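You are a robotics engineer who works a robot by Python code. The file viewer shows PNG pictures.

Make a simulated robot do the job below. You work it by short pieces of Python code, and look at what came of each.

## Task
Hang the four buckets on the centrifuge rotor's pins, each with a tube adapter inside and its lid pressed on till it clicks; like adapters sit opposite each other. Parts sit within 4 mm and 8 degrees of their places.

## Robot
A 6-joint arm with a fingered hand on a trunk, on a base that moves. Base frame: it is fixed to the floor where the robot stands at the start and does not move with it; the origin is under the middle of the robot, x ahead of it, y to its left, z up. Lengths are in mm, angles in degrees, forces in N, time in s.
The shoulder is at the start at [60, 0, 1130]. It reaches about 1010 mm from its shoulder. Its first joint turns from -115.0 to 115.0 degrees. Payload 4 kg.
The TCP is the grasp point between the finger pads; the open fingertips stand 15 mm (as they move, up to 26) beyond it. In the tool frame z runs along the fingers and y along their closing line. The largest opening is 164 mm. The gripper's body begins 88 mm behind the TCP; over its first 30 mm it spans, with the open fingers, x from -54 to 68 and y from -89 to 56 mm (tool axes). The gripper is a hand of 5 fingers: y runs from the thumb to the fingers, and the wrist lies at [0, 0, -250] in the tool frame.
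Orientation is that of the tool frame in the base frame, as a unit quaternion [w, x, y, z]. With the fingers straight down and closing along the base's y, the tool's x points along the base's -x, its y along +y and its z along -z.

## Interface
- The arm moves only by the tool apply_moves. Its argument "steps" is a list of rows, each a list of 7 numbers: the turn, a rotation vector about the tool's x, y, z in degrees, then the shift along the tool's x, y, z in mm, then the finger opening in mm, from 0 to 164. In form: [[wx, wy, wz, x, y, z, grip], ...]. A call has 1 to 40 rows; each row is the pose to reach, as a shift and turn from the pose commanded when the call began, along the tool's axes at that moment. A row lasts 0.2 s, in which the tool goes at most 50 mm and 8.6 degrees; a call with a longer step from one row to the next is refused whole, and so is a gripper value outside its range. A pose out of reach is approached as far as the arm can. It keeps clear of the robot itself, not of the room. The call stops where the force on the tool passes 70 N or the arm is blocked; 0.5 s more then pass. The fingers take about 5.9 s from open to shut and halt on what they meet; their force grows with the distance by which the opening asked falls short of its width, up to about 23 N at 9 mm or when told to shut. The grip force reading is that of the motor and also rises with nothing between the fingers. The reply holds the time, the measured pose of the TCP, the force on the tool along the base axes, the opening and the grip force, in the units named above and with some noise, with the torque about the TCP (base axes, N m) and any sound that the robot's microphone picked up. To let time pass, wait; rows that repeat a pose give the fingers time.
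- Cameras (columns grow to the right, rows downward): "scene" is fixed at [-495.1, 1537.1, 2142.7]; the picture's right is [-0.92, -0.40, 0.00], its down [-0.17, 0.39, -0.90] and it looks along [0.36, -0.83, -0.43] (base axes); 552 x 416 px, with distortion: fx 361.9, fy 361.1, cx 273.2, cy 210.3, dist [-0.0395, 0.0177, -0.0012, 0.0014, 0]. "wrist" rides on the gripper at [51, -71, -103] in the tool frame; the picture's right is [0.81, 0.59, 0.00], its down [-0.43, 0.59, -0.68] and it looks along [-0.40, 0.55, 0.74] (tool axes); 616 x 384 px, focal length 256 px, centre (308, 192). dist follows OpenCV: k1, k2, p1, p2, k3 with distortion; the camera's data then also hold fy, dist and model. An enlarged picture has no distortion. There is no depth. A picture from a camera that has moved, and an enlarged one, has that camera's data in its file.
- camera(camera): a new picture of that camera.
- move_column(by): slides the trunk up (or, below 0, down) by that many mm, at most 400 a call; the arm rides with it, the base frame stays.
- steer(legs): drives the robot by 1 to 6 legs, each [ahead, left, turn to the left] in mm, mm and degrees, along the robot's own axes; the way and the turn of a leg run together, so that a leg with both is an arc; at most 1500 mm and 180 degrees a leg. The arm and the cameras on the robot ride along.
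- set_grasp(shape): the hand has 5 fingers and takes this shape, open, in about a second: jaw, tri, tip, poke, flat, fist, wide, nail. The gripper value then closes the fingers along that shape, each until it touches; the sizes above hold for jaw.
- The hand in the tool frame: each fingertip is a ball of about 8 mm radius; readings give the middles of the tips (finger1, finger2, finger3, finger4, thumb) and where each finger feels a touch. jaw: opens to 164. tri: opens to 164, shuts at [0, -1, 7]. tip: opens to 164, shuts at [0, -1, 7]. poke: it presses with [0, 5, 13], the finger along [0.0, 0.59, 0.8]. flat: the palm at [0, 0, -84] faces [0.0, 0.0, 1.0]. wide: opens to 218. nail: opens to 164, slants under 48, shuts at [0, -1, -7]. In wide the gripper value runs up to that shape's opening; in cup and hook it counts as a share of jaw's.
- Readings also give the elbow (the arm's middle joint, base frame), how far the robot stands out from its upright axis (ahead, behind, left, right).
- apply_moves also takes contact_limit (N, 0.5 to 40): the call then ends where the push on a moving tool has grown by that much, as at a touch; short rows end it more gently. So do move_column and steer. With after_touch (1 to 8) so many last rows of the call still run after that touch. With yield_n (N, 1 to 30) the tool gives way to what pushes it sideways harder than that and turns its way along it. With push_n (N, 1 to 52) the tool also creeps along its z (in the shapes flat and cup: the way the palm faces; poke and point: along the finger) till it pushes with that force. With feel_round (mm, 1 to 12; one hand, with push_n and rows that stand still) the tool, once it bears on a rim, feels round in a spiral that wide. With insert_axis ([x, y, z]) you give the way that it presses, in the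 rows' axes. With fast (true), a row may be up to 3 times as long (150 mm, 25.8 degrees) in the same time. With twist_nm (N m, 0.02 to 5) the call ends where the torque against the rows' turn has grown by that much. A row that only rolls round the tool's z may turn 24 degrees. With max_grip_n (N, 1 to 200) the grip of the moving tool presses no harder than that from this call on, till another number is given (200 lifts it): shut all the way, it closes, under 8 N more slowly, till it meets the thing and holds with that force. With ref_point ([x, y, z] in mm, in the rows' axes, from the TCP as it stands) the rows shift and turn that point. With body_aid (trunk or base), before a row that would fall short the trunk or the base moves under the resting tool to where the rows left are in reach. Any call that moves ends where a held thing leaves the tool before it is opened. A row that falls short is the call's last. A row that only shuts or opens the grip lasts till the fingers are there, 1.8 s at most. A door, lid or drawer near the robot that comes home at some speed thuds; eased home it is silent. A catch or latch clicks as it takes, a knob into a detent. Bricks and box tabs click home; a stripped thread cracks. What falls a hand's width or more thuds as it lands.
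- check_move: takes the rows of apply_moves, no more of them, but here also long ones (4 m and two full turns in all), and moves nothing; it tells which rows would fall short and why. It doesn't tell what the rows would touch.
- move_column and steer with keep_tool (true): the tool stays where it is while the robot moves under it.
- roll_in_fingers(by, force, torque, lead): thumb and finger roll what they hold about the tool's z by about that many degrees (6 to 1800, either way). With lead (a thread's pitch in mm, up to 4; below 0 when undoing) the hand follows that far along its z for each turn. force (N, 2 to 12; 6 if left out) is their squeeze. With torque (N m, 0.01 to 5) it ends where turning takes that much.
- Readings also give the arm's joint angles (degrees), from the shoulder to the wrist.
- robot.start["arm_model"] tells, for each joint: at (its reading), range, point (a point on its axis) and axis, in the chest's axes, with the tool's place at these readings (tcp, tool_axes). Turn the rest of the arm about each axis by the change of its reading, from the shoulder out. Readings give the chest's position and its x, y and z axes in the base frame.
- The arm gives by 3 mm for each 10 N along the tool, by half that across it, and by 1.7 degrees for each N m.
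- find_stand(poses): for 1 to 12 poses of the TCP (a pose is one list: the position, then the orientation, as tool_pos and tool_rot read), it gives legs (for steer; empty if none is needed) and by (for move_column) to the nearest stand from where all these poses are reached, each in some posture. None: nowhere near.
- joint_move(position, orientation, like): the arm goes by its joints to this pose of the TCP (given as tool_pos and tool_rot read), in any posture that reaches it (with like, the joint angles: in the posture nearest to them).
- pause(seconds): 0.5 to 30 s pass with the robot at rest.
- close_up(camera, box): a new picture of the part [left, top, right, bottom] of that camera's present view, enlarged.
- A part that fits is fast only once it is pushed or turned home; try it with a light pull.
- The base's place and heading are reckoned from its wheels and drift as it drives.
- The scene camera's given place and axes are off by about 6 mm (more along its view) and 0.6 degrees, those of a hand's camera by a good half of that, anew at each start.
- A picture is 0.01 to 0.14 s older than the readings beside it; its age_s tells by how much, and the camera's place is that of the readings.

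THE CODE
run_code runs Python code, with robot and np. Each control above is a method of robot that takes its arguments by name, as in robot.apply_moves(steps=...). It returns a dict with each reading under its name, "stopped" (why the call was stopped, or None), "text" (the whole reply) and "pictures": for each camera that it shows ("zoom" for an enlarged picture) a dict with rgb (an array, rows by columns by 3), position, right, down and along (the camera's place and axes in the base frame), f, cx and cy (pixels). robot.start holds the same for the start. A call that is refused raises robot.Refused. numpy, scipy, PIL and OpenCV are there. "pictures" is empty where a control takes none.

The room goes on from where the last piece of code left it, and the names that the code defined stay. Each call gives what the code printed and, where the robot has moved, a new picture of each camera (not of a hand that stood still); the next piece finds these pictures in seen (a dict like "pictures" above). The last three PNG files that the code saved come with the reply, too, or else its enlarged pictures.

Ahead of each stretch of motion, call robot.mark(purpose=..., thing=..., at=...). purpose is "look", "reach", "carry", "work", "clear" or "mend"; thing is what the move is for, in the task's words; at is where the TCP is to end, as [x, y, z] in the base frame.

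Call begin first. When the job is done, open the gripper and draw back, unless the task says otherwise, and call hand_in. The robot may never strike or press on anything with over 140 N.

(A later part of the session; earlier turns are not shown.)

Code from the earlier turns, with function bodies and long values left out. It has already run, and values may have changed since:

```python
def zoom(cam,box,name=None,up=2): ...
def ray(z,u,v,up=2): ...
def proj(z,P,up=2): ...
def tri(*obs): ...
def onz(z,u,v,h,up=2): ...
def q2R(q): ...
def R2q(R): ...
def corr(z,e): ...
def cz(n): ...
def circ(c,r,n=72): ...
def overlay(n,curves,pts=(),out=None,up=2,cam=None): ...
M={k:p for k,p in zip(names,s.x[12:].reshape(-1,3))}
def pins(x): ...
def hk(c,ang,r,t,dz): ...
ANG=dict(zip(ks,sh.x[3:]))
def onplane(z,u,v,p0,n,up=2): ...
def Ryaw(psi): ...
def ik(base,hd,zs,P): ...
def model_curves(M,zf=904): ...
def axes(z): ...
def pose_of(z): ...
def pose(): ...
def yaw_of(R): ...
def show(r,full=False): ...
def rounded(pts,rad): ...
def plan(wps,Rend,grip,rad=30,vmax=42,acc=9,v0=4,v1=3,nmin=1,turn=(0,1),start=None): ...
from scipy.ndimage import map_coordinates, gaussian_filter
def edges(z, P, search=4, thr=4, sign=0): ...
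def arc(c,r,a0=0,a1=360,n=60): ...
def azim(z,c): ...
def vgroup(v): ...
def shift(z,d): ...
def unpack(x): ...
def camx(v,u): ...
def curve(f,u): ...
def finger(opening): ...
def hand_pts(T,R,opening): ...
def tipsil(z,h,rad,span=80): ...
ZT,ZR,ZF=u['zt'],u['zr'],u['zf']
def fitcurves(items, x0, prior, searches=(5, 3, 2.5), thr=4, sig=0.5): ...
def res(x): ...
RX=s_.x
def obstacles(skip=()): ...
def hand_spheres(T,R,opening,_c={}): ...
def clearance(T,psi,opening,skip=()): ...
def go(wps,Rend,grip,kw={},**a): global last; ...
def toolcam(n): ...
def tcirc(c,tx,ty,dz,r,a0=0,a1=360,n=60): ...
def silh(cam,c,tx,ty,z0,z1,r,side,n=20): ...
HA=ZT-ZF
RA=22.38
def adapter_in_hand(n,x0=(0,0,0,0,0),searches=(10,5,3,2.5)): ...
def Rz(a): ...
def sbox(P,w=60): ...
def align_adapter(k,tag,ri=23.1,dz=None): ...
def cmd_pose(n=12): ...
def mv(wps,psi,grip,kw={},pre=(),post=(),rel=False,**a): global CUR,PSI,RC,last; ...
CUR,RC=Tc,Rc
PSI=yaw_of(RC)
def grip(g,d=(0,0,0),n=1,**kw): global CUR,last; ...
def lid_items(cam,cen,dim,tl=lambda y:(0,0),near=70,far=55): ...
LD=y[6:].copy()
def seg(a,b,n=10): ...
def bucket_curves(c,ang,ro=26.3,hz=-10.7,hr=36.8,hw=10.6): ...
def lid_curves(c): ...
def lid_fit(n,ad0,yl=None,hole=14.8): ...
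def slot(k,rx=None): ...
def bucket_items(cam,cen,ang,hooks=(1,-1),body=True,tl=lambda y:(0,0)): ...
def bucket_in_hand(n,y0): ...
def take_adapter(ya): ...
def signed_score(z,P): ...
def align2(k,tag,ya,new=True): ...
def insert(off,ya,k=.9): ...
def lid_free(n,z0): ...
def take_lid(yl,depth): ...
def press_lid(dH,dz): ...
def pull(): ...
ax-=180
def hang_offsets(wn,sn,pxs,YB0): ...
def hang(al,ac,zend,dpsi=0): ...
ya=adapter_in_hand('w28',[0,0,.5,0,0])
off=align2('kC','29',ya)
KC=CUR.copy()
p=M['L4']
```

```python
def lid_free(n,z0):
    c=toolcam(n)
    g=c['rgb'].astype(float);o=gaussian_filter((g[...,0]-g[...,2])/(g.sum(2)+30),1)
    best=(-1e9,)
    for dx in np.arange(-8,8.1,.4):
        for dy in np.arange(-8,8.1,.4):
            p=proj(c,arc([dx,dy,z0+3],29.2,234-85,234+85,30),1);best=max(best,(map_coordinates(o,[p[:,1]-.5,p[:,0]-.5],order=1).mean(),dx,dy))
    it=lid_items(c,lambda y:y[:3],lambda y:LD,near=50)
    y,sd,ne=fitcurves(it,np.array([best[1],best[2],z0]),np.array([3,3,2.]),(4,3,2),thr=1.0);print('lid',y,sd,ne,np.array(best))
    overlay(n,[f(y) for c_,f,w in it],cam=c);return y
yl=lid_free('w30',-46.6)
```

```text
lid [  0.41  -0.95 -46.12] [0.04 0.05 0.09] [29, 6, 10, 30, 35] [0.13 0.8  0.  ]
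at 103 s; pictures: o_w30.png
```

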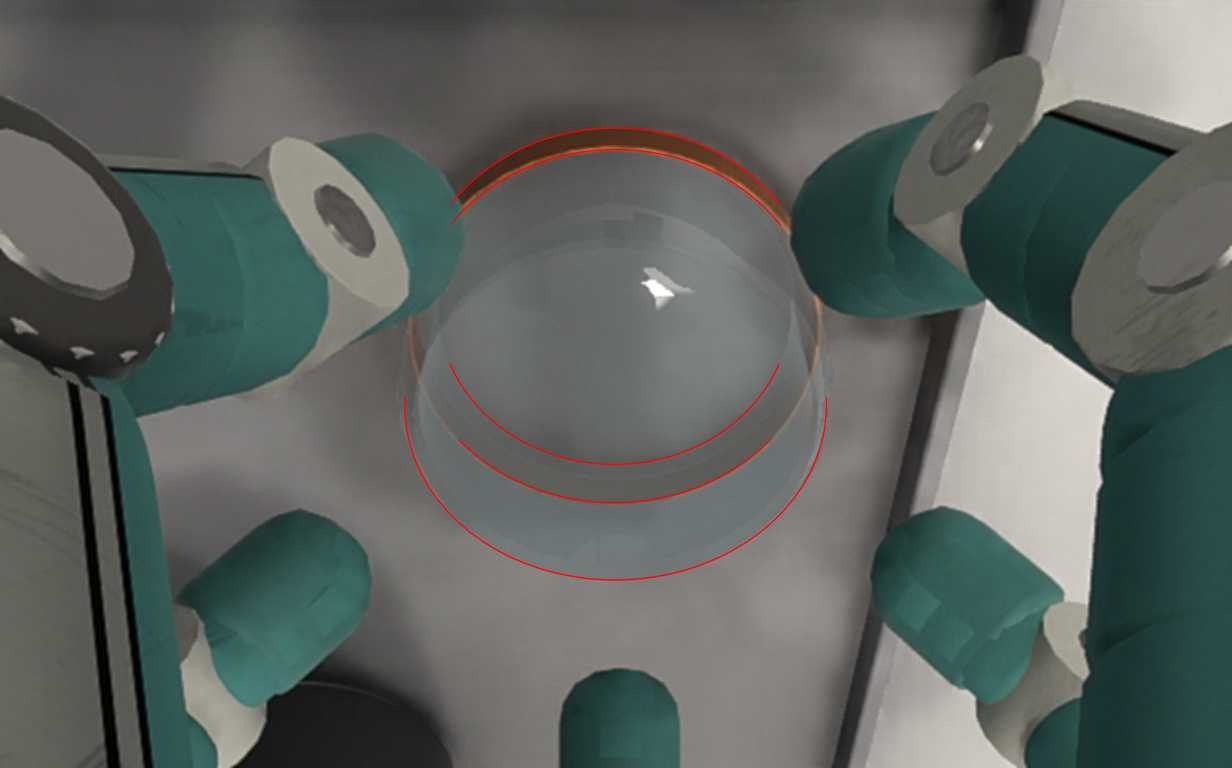

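```python
take_lid(yl,23.6)
p=KC
robot.mark(purpose='carry',thing='lid',at=[float(p[0]),float(p[1]),1032])
mv([[CUR[0],CUR[1],1053],[p[0],p[1],1053],[p[0],p[1],1033]],None,30,rad=[45,16],v1=2)
zoom('wrist',[208,65,408,235],'w31');zoom('scene',sbox(M['kC'],50),'s31')
y=lid_fit('w31',[0,0,1006.8-pose()[0][2]],[-.4,-.4,-23,0,0],hole=None)
```

```text
6 rows
clock: 104.8
tool_pos: [796.1, 10.0, 931.0]
wrist_force: [0.2, 0.0, 0.7]
moment: [0.01, 0.0, -0.02]
opening: 71.6
grip_force: 0.1
fingertips: [[40.9, -12.9, 6.1], [25.1, 35.4, 6.4], [-24.6, 34.8, 7.2], [-40.6, -12.6, 5.9], [0.3, -42.4, 5.6]]
joint angles: [30.8, 51.1, 0.0, 100.6, 0.2, 28.0, -157.8]
joints allow a turn about the tool's z of: [330.0, -10.0]
=> T [794.99   7.9  932.27] yaw 54.29 tilt [0.1  0.08] stopped None
clock: 106.2
tool_pos: [796.2, 9.7, 931.0]
wrist_force: [0.0, 0.4, 0.0]
mean force: [-0.15, -0.11, 0.45]
moment: [-0.01, -0.03, -0.02]
opening: 55.2
grip_force: 22.6
fingertips: [[31.4, -10.6, 6.5], [19.5, 26.6, 5.9], [-19.5, 27.0, 5.8], [-31.9, -9.8, 6.3], [0.7, -33.6, 5.6]]
touch: [[27.0, -10.0, 6.5], [18.2, 22.6, 6.4], [-16.5, 22.9, 5.8], [-28.0, -9.2, 5.9], [-0.5, -29.9, 5.8]]
joint angles: [30.8, 51.2, 0.0, 100.6, 0.2, 28.0, -157.8]
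joints allow a turn about the tool's z of: [330.0, -10.0]
=> T [795.     7.5  932.16] yaw 54.29 tilt [0.11 0.08] stopped None
10 rows
clock: 108.6
tool_pos: [820.8, 129.1, 1032.3]
wrist_force: [-0.2, -0.8, 0.6]
moment: [-0.03, 0.01, 0.01]
opening: 55.2
grip_force: 22.7
fingertips: [[31.4, -10.6, 6.5], [19.4, 27.0, 6.1], [-19.5, 27.3, 5.7], [-31.9, -9.8, 6.3], [0.7, -33.6, 5.6]]
touch: [[26.8, -9.5, 6.2], [16.7, 23.4, 6.4], [-16.4, 22.9, 5.8], [-28.7, -9.4, 6.5], [-1.0, -29.9, 6.2]]
joint angles: [17.7, 39.6, 0.0, 102.3, 0.1, 38.0, -144.6]
joints allow a turn about the tool's z of: [310.0, -20.0]
=> T [ 820.8   127.23 1031.02] yaw 54.25 tilt [ 0.13 -0.08] stopped None
lid [ -0.19  -0.89 -24.49   0.21  -0.77] adapter [ -1.84   0.1  -23.61] [30, 30, 30, 27, 31, 46]
at 109 s; pictures: scene, wrist, w31.png, s31.png, o_w31.png
```

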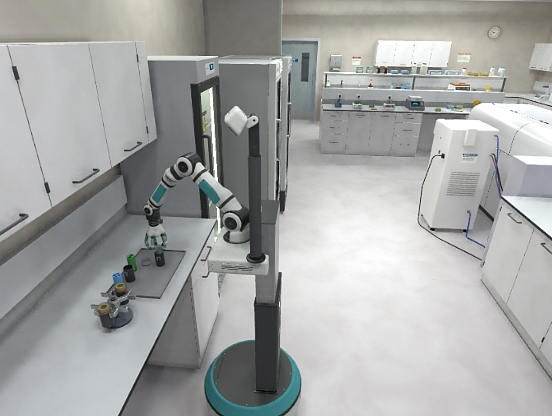

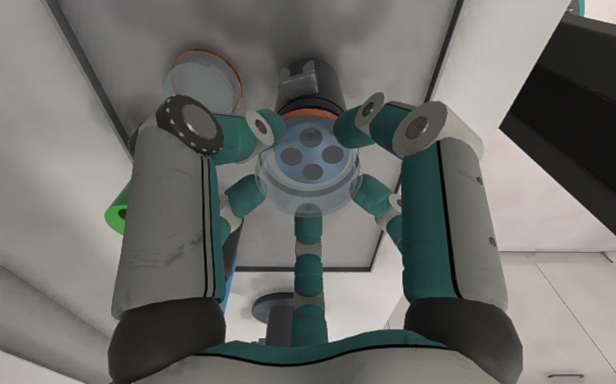

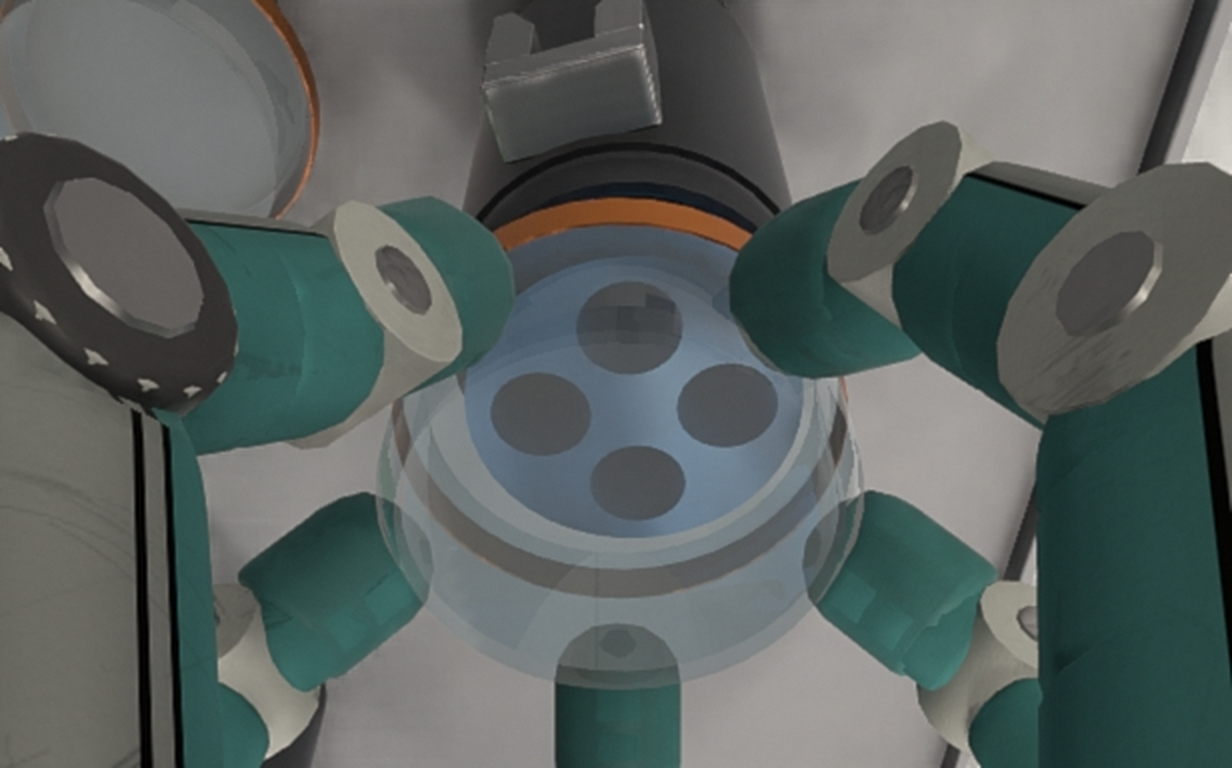

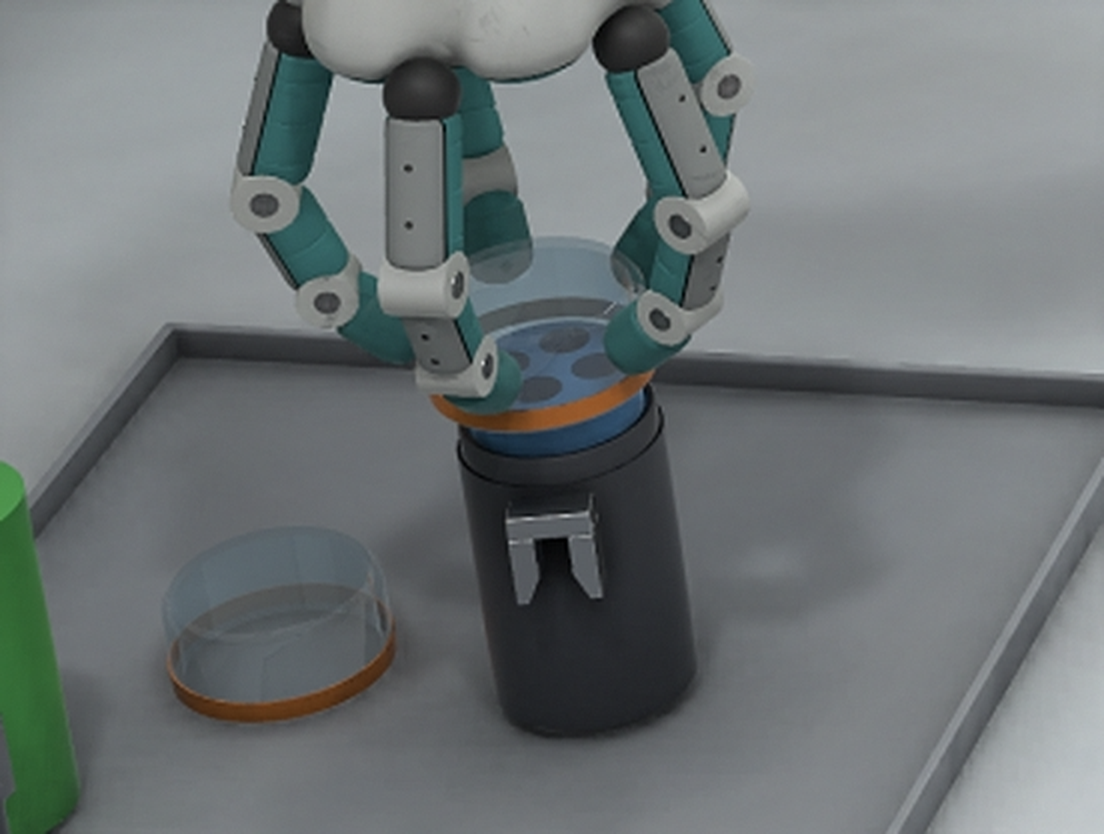

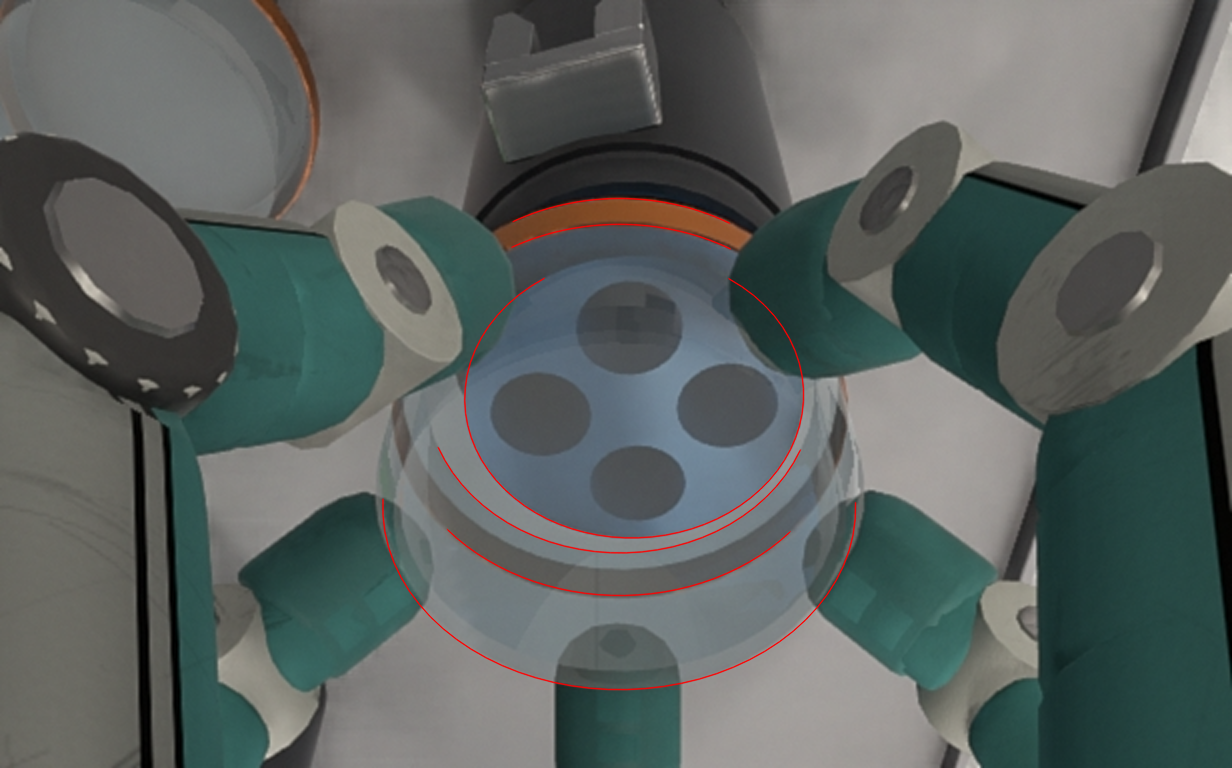

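```python
ok=press_lid((-2.0,.5),19.8-(y[7]-y[2])+.5)
if ok: pull()
zoom('wrist',[208,65,408,235],'w32');zoom('scene',sbox(M['kC'],50),'s32')
y2=lid_fit('w32',[0,0,y[2]+19.8],y[:5],hole=None)
```

```text
10 rows
clock: 110.9
tool_pos: [819.8, 125.4, 1011.5]
wrist_force: [0.2, 0.3, 7.1]
moment: [0.0, -0.04, 0.04]
opening: 55.8
grip_force: 22.9
fingertips: [[32.2, -9.9, 6.0], [19.4, 27.0, 6.1], [-19.5, 27.3, 5.7], [-31.8, -10.6, 6.4], [0.6, -34.0, 5.4]]
touch: [[27.4, -8.6, 6.4], [15.6, 23.5, 5.8], [-17.9, 22.9, 5.6], [-27.7, -10.2, 5.8], [-0.8, -29.0, 4.2]]
joint angles: [18.0, 41.7, 0.0, 102.3, 0.1, 35.6, -144.9]
joints allow a turn about the tool's z of: [310.0, -20.0]
heard: snap
=> T [ 819.48  126.17 1013.57] yaw 54.31 tilt [ 0.38 -0.1 ] stopped None
6 rows
clock: 112.2
tool_pos: [818.9, 125.6, 1015.6]
wrist_force: [-0.8, -0.2, -2.2]
mean force: [-0.38, -0.06, -3.08]
moment: [-0.02, 0.02, -0.01]
opening: 55.8
grip_force: 22.6
fingertips: [[32.2, -9.9, 6.0], [19.4, 27.0, 6.1], [-19.5, 27.3, 5.7], [-31.8, -10.6, 6.4], [0.6, -34.0, 5.4]]
touch: [[26.7, -9.5, 5.4], [15.6, 22.3, 6.6], [-18.3, 23.0, 6.5], [-27.9, -10.2, 5.6], [-1.3, -28.7, 5.1]]
joint angles: [18.1, 41.1, 0.0, 102.4, 0.1, 36.2, -144.9]
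joints allow a turn about the tool's z of: [310.0, -20.0]
=> T [ 818.77  124.94 1015.09] yaw 54.27 tilt [0.12 0.04] stopped None
lid [  0.52  -0.27 -25.41  -2.65  -0.42] adapter [ 0.38  0.1  -4.76] [30, 30, 5, 2, 37, 55]
at 112 s; pictures: scene, wrist, w32.png, s32.png, o_w32.png
```

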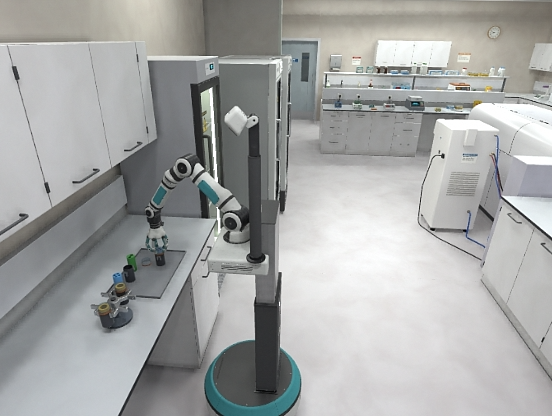

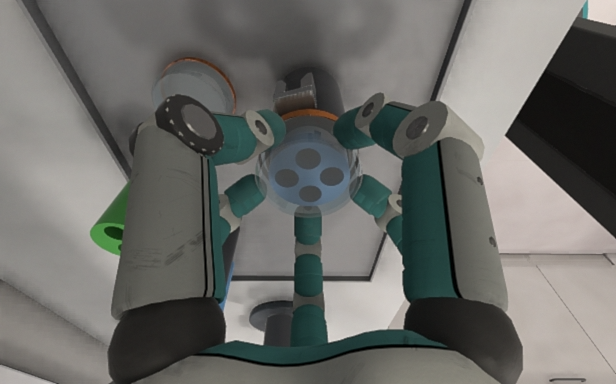

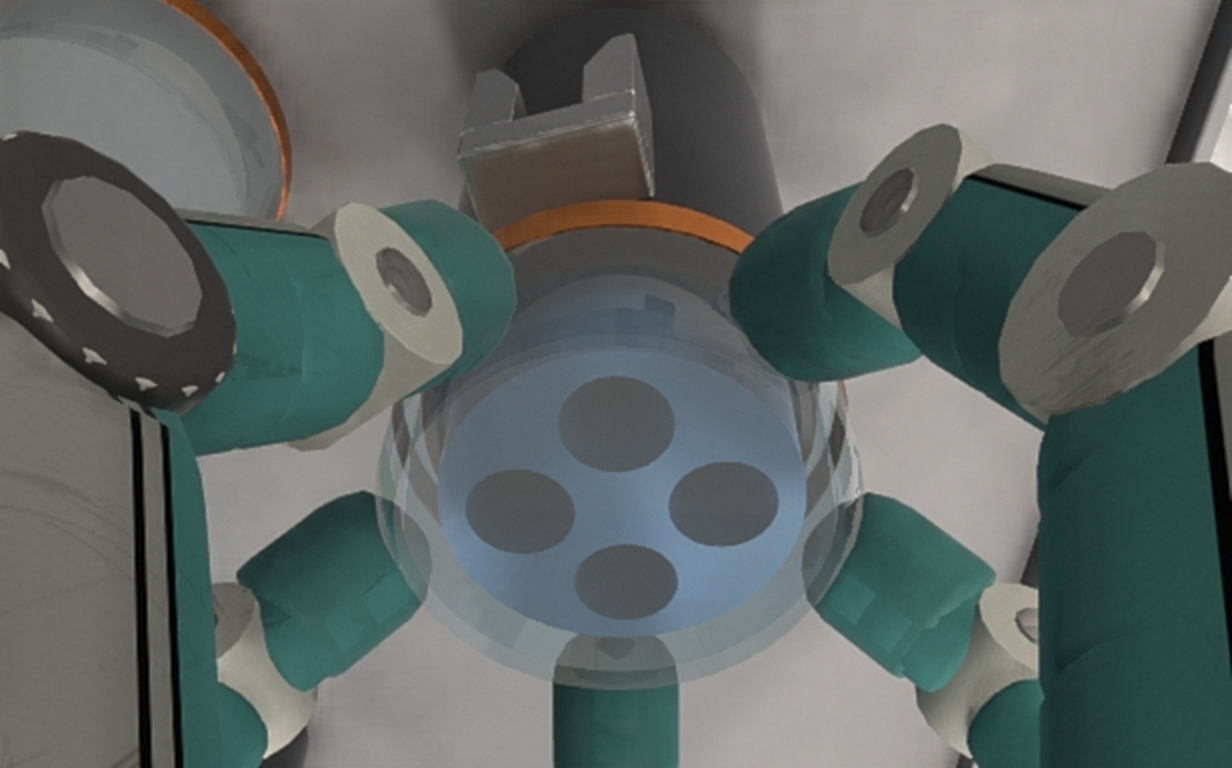

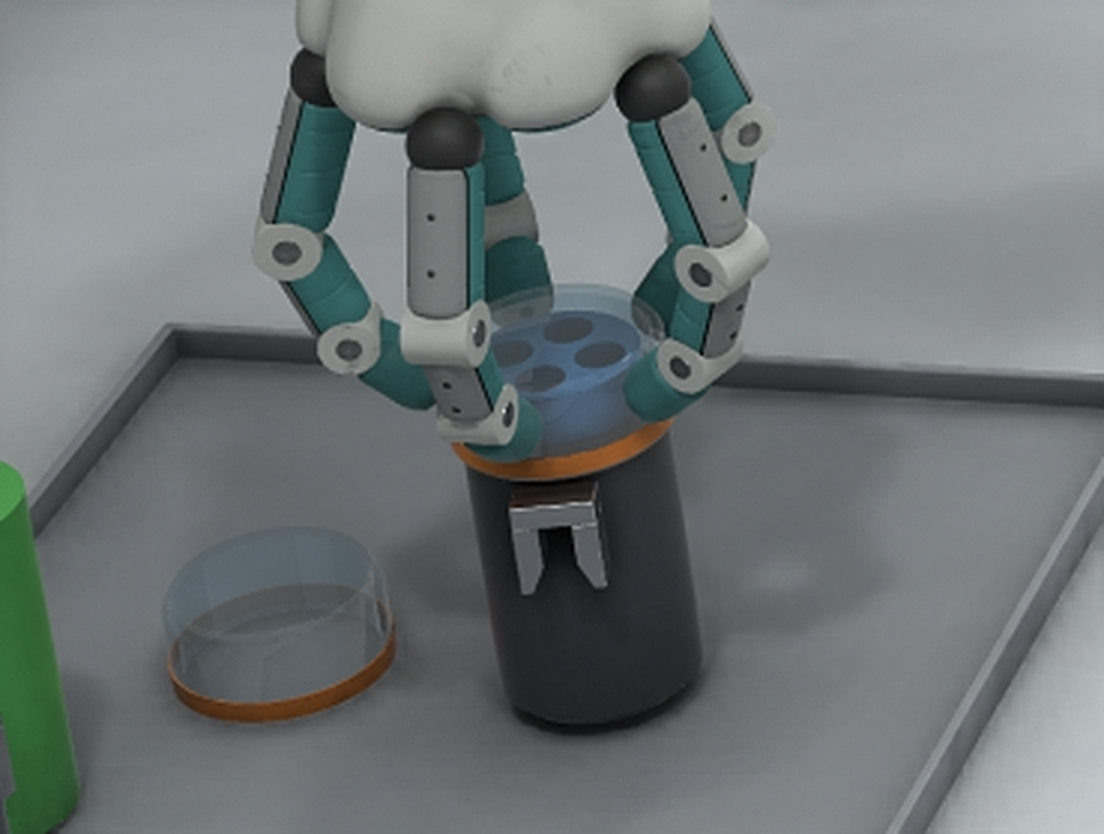

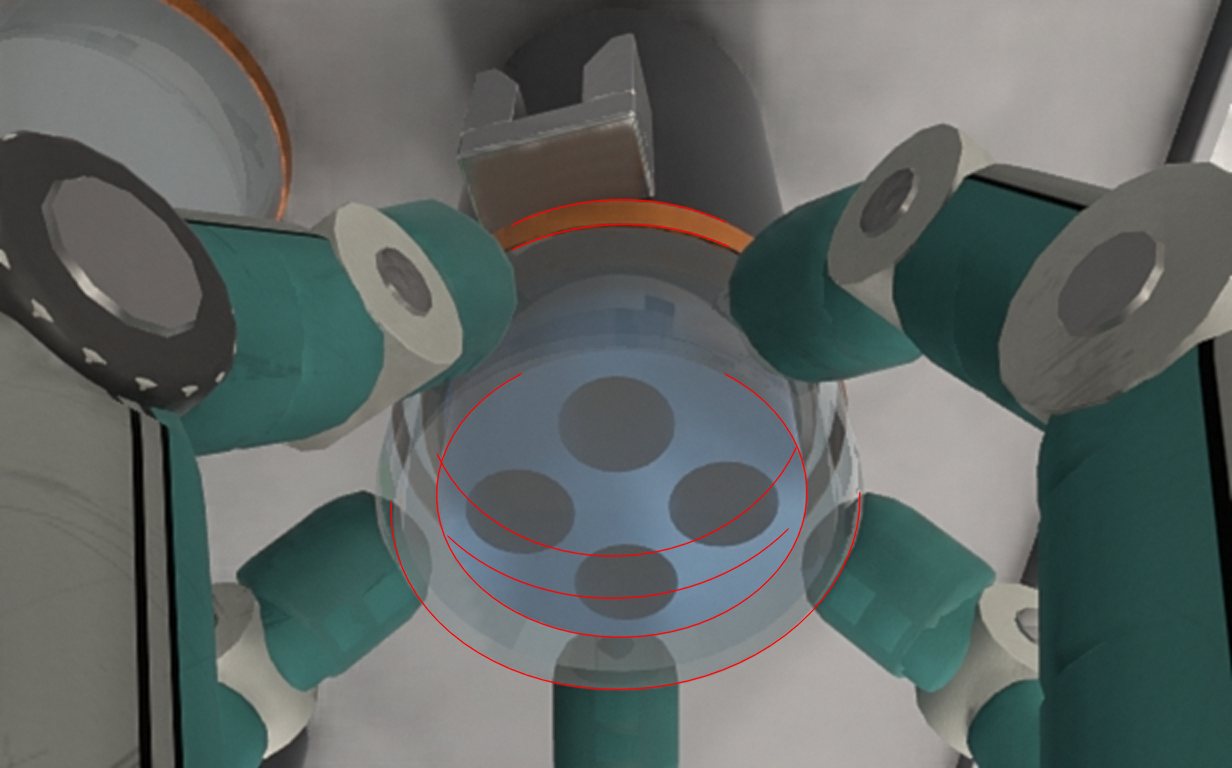

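```python
zoom('wrist',[228,45,388,145],'w33');YB=bucket_in_hand('w33',[-.2,-.6,-17.6,ANG['kC']-PSI,0,0])
S,ax=slot(3);ax-=180;print(S,ax)
psi=ax-YB[3]
robot.mark(purpose='carry',thing='bucket',at=[float(S[0]),float(S[1]),1046])
g=S+[.3,1.6,0]
wps=[[CUR[0],CUR[1],1140],[g[0],g[1],1156],[g[0],g[1],1122]];a=dict(rad=[110,32],vmax=40,acc=6,v1=2,turn=(.15,.9))
rows,W=plan(wps,psi,30,start=(CUR,RC),**a);t=robot.check_move(steps=rows)['text'];print(t)
assert t.startswith('every row') and abs(psi-38)<5
mv(wps,psi,30,**a)
for k in('kC','B1','L4'):M.pop(k)
zoom('wrist',[228,35,388,135],'w34');zoom('scene',sbox(S+[20,0,25],65),'s34')
overlay('w34',[],pins(RX));overlay('s34',[],pins(RX))
```

```text
bucket in hand [ -0.33  -0.91 -17.41  68.18   0.45  -0.25] [0.05 0.07 0.19 0.06 0.04 0.03]
[ 644.11  559.89 1005.38] 106.739342798738
every row is in reach
fingertips at the last pose, as now bent (base frame): [[626.0, 534.0, 1115.0], [613.0, 571.0, 1115.0], [644.0, 595.0, 1115.0], [677.0, 573.0, 1115.0], [666.0, 535.0, 1116.0]]
21 rows
clock: 117.6
tool_pos: [644.8, 561.0, 1121.8]
wrist_force: [0.0, 0.1, -3.1]
moment: [0.0, 0.0, 0.02]
opening: 55.7
grip_force: 22.8
fingertips: [[31.4, -10.7, 6.1], [19.4, 26.5, 6.3], [-19.5, 27.3, 5.7], [-32.0, -9.4, 6.2], [0.6, -34.0, 5.4]]
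touch: [[26.8, -10.1, 5.5], [16.4, 23.1, 6.1], [-16.6, 22.7, 5.9], [-27.8, -9.9, 5.6], [-0.7, -29.5, 5.3]]
joint angles: [-32.5, 33.2, 0.0, 96.8, 0.1, 50.0, -78.7]
joints allow a turn about the tool's z of: [250.0, -90.0]
=> T [ 644.59  560.16 1121.58] yaw 38.50 tilt [-0.14 -0.08] stopped None
at 118 s; pictures: scene, wrist, s34.png, o_w34.png, o_s34.png
```

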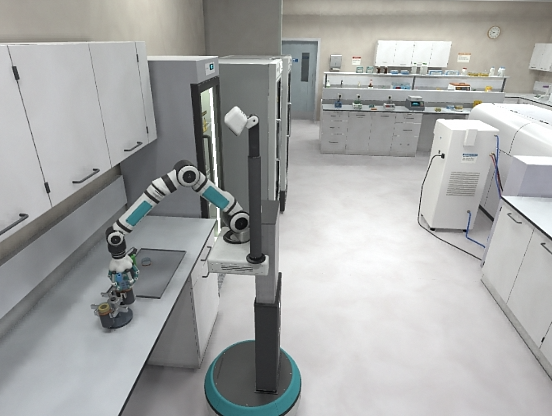

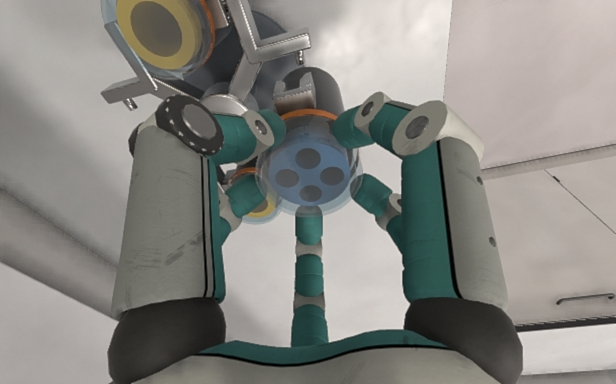

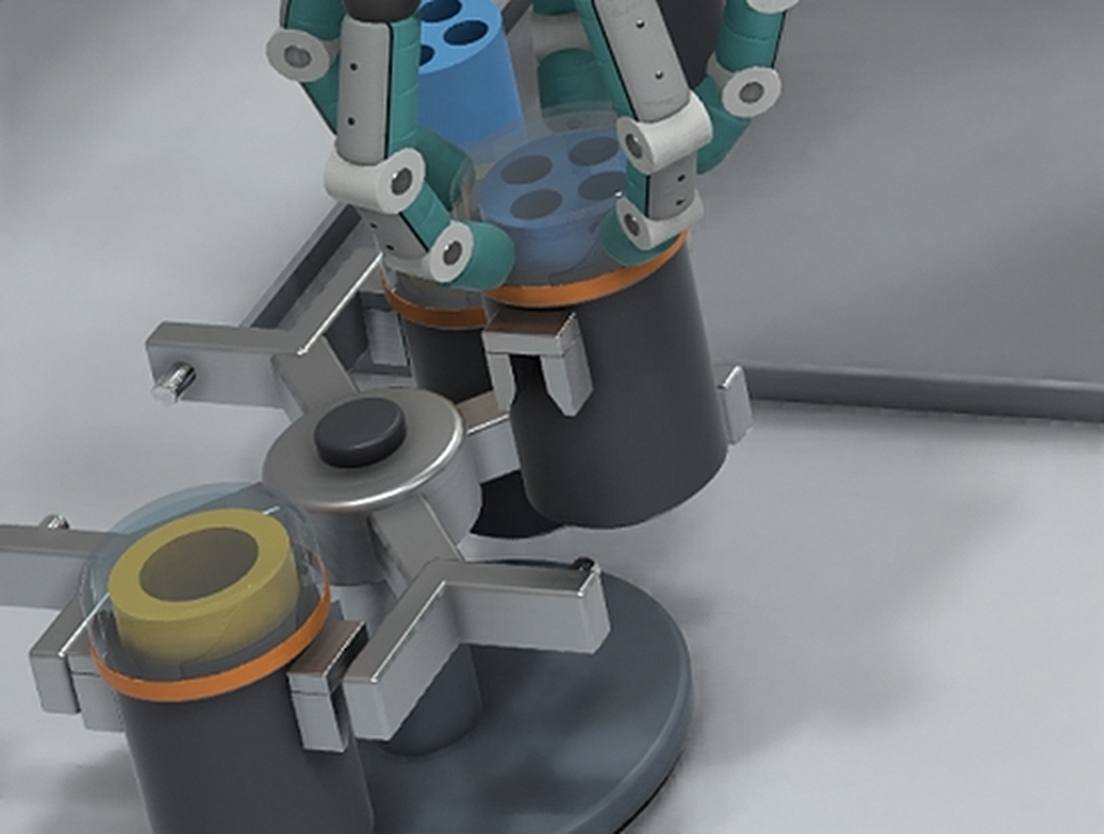

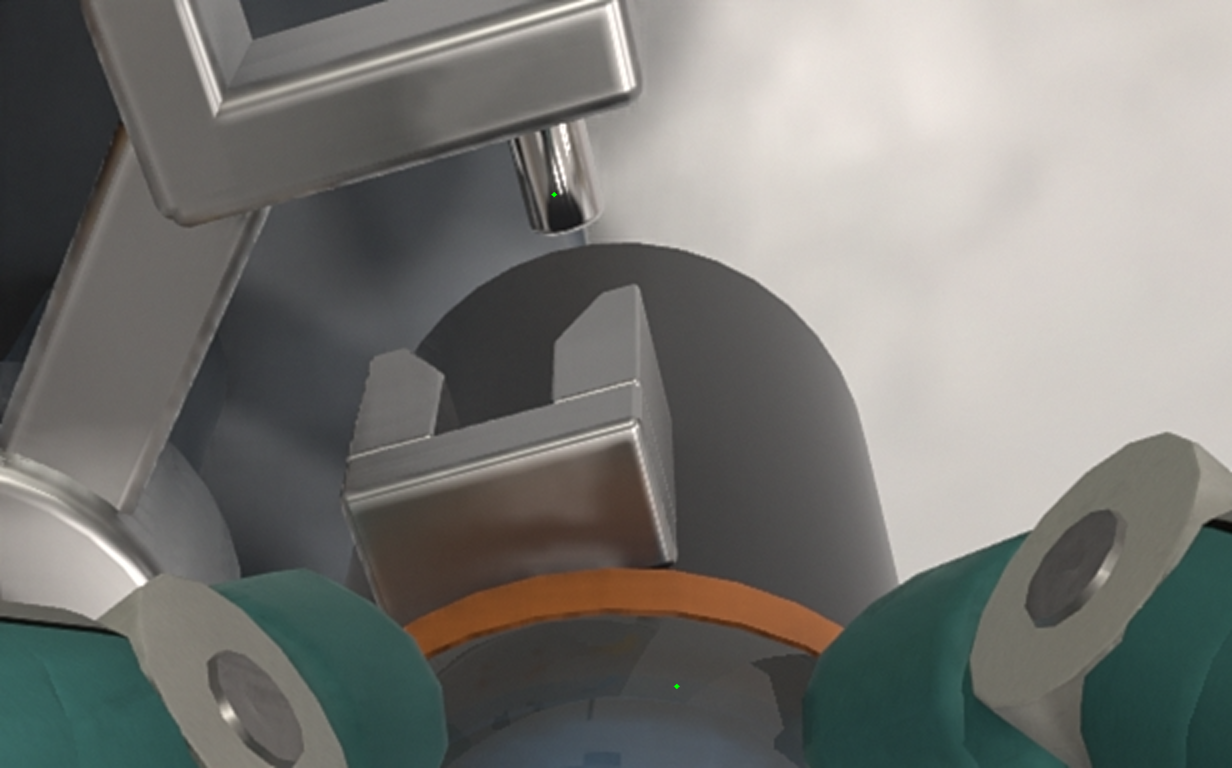

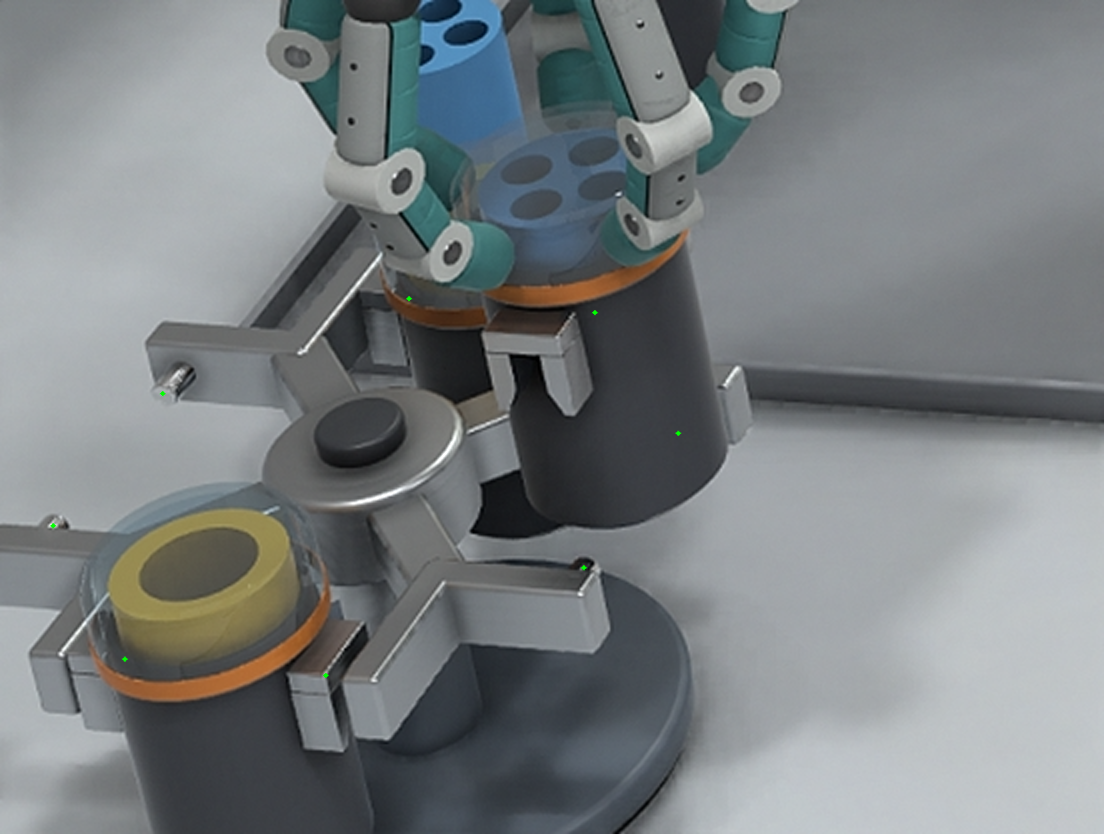

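```python
YB=hang_offsets('w34','s34',[((567,220),1005.4),((532,230),1005.4),((603,210),1005.4),((633,97),1014.5),((188,221),1014.5)],[-.2,-.6,-17.6,68.3,0,0])
```

```text
bucket in hand [ -0.47  -1.06 -17.28  68.89   0.32  -0.2 ] [0.06 0.07 0.18 0.07 0.03 0.03]
bucket heading 107.39159705669903 pins 106.739342798738
(567, 220) along -24.89 across 1.1
(532, 230) along -24.88 across -2.69
(603, 210) along -24.88 across 4.97
(633, 97) along -36.41 across 11.0
(188, 221) along -36.91 across -34.63
[ 642.02  561.17 1104.31  108.12] [0.08 0.07 0.05 0.14]
scene: slot minus bucket, along/across [-1.83 -1.64] per mm lower [1.22 0.78]
at 118 s; pictures: o_w34.png, o_s34.png
```

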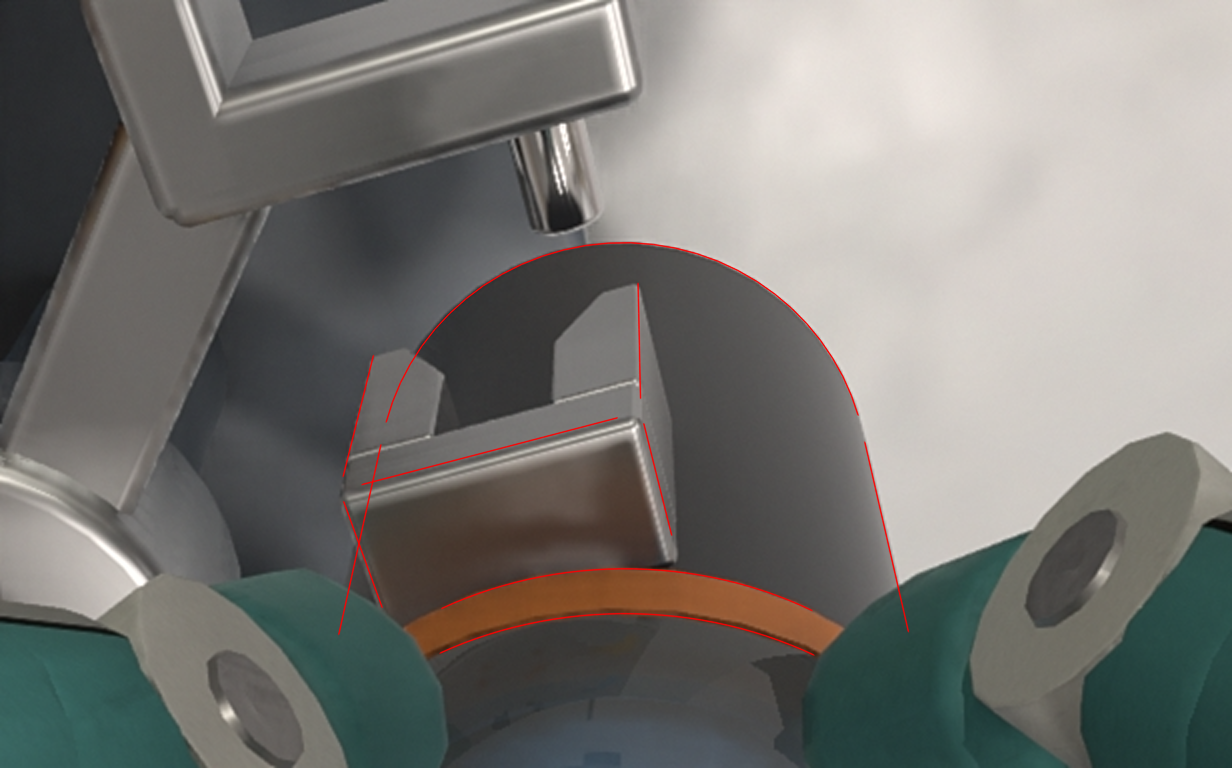

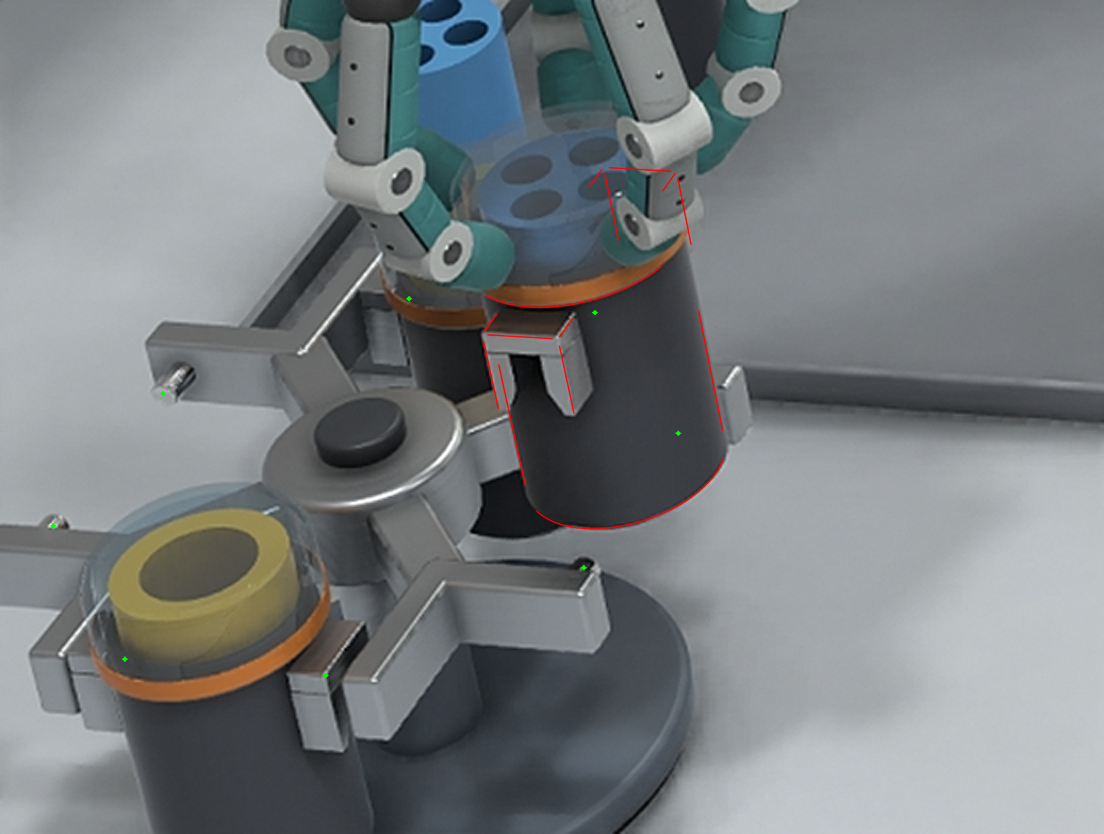

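```python
hang(2.5,.9,1043.4,-.7)
zoom('wrist',[228,45,388,145],'w35');zoom('scene',sbox(S+[20,0,0],60),'s35')
```

```text
21 rows
clock: 122.5
tool_pos: [643.1, 563.5, 1045.7]
wrist_force: [0.7, 0.0, -1.9]
moment: [-0.03, 0.01, -0.02]
opening: 55.7
grip_force: 23.0
fingertips: [[32.2, -10.3, 5.8], [18.9, 27.2, 6.5], [-20.2, 25.6, 6.6], [-31.3, -10.8, 5.8], [0.6, -34.0, 5.4]]
touch: [[26.9, -8.9, 6.0], [16.4, 23.0, 5.8], [-18.5, 22.3, 6.7], [-27.6, -9.8, 4.7], [-1.4, -30.1, 4.8]]
joint angles: [-32.8, 41.0, 0.0, 96.7, 0.1, 42.4, -77.9]
joints allow a turn about the tool's z of: [250.0, -90.0]
stopped in row 21: the force on the tool changed by as much as was asked; the commanded pose now lies on the row's line, as far along as the tool got
=> T [ 641.93  563.01 1044.55] yaw 38.08 tilt [-0.2  -0.23] stopped stopped in row 21: the force on the tool changed by as much as was asked; the commanded pose now lies on the row's line, as far along as the tool got
cmd [ 643.53  563.77 1046.2 ] yaw 37.87 tilt [-0.01 -0.01] 12 rms 0.35
at 122 s; pictures: scene, wrist, w35.png, s35.png
```

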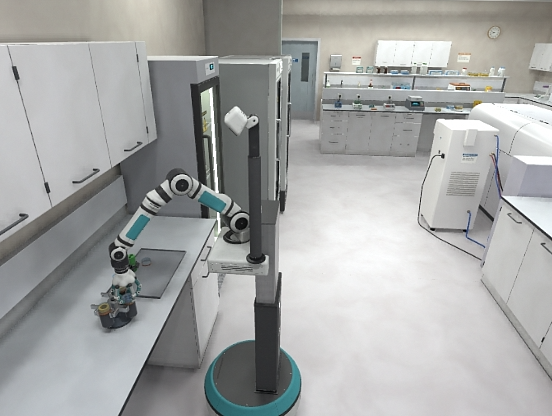

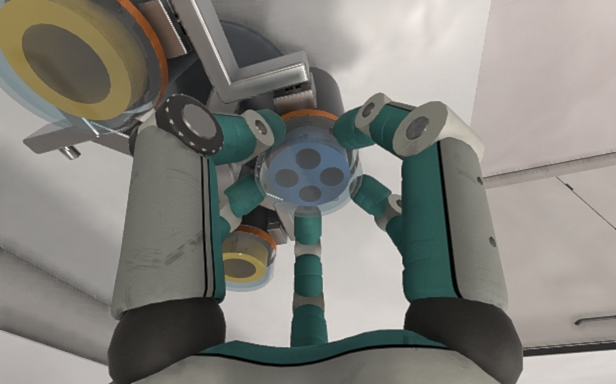

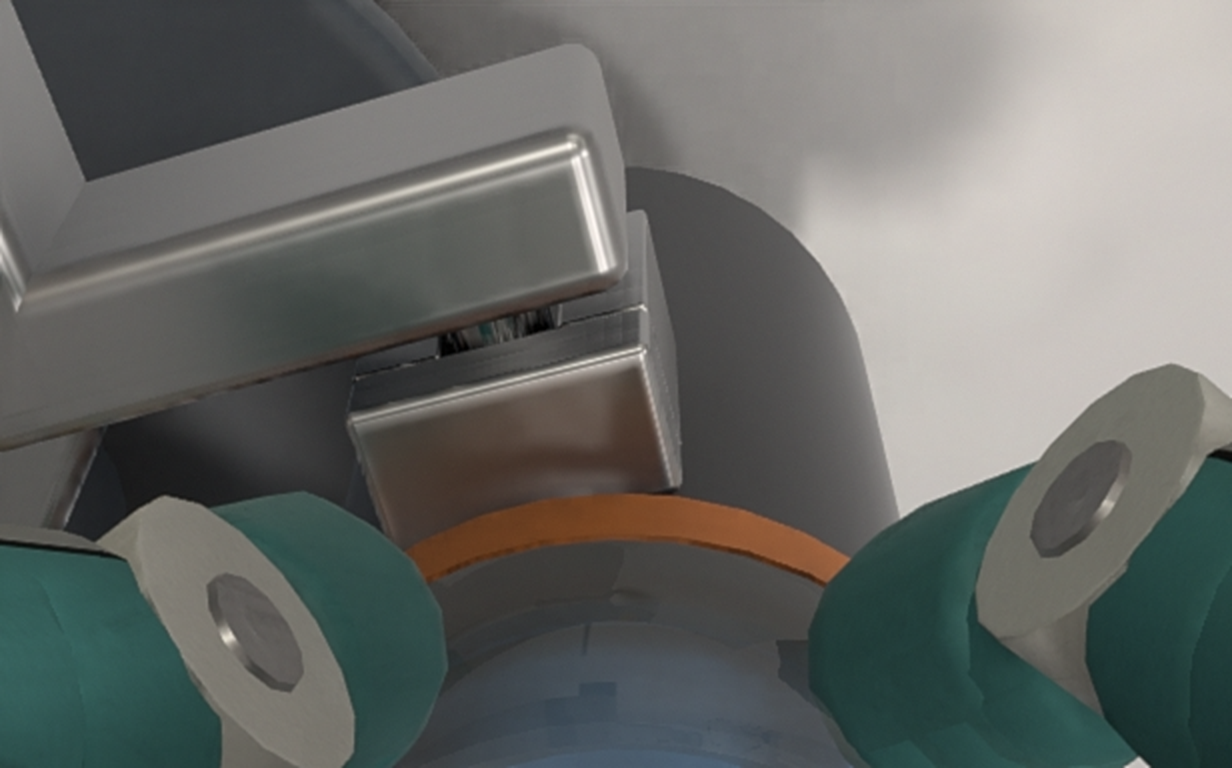

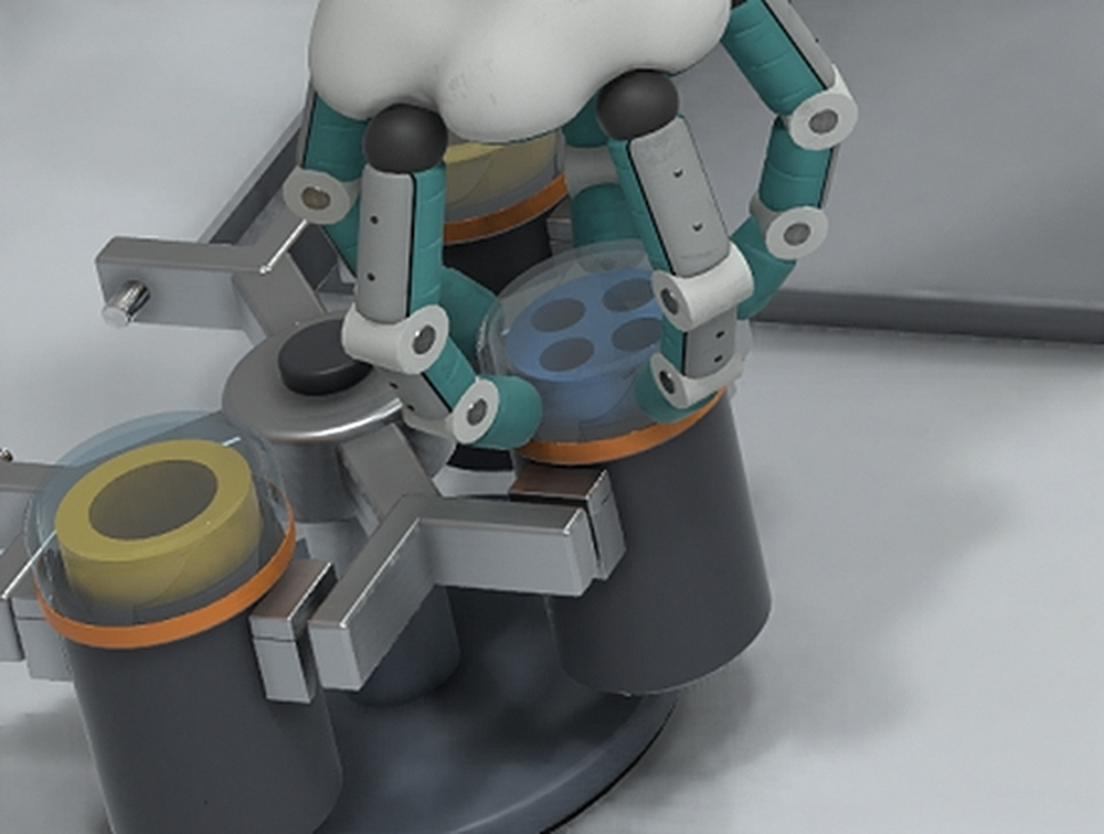

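```python
robot.mark(purpose='clear',thing='bucket',at=list(map(float,CUR)))
grip(67)
p=M['B2']
robot.mark(purpose='reach',thing='blue tube adapter',at=[float(p[0]),float(p[1]),1002])
mv([[CUR[0],CUR[1],1100],[p[0]+.5,p[1]+1,1084],[p[0]+.5,p[1]+1,1028]],39,lambda f,w:67 if f<.2 else 60,rad=[28,40],turn=(.12,.92))
zoom('wrist',[208,60,408,235],'w36');ya=adapter_in_hand('w36',[0,0,ZT-CUR[2],0,0])
zoom('scene',sbox([705,585,990],65),'s36');overlay('s36',sum([bucket_curves(slot(k)[0]+[0,0,20.7],slot(k)[1]) for k in(0,2,3)],[]),pins(RX))
```

```text
clock: 123.9
tool_pos: [643.3, 563.5, 1045.4]
wrist_force: [0.0, 0.4, 0.0]
mean force: [-0.39, 0.04, 0.56]
moment: [0.02, -0.01, -0.03]
opening: 67.1
grip_force: 0.1
fingertips: [[38.9, -12.5, 5.6], [24.1, 32.9, 7.3], [-23.9, 32.9, 6.9], [-39.1, -13.3, 5.8], [0.3, -40.9, 5.8]]
joint angles: [-32.8, 41.0, 0.0, 96.7, 0.1, 42.4, -77.8]
joints allow a turn about the tool's z of: [250.0, -90.0]
=> T [ 642.09  563.05 1044.29] yaw 38.08 tilt [-0.17 -0.21] stopped None
13 rows
clock: 127.0
tool_pos: [866.7, 411.3, 1029.0]
wrist_force: [1.6, -0.4, 0.5]
moment: [-0.02, -0.02, -0.01]
opening: 58.9
grip_force: 0.0
fingertips: [[36.1, -12.0, 7.5], [22.1, 31.6, 7.1], [-22.0, 31.2, 7.3], [-36.6, -12.6, 7.2], [0.2, -38.4, 6.5]]
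joint angles: [-8.2, 53.8, 0.0, 75.5, 0.3, 50.8, -103.7]
joints allow a turn about the tool's z of: [270.0, -70.0]
=> T [ 865.74  411.   1028.35] yaw 39.05 tilt [-0.32  0.08] stopped None
in hand [  1.13   0.3  -26.39  -0.14   0.32] [0.05 0.06 0.11 0.04 0.04] [55, 27, 10, 10]
at 127 s; pictures: scene, wrist, o_w36.png, s36.png, o_s36.png
```

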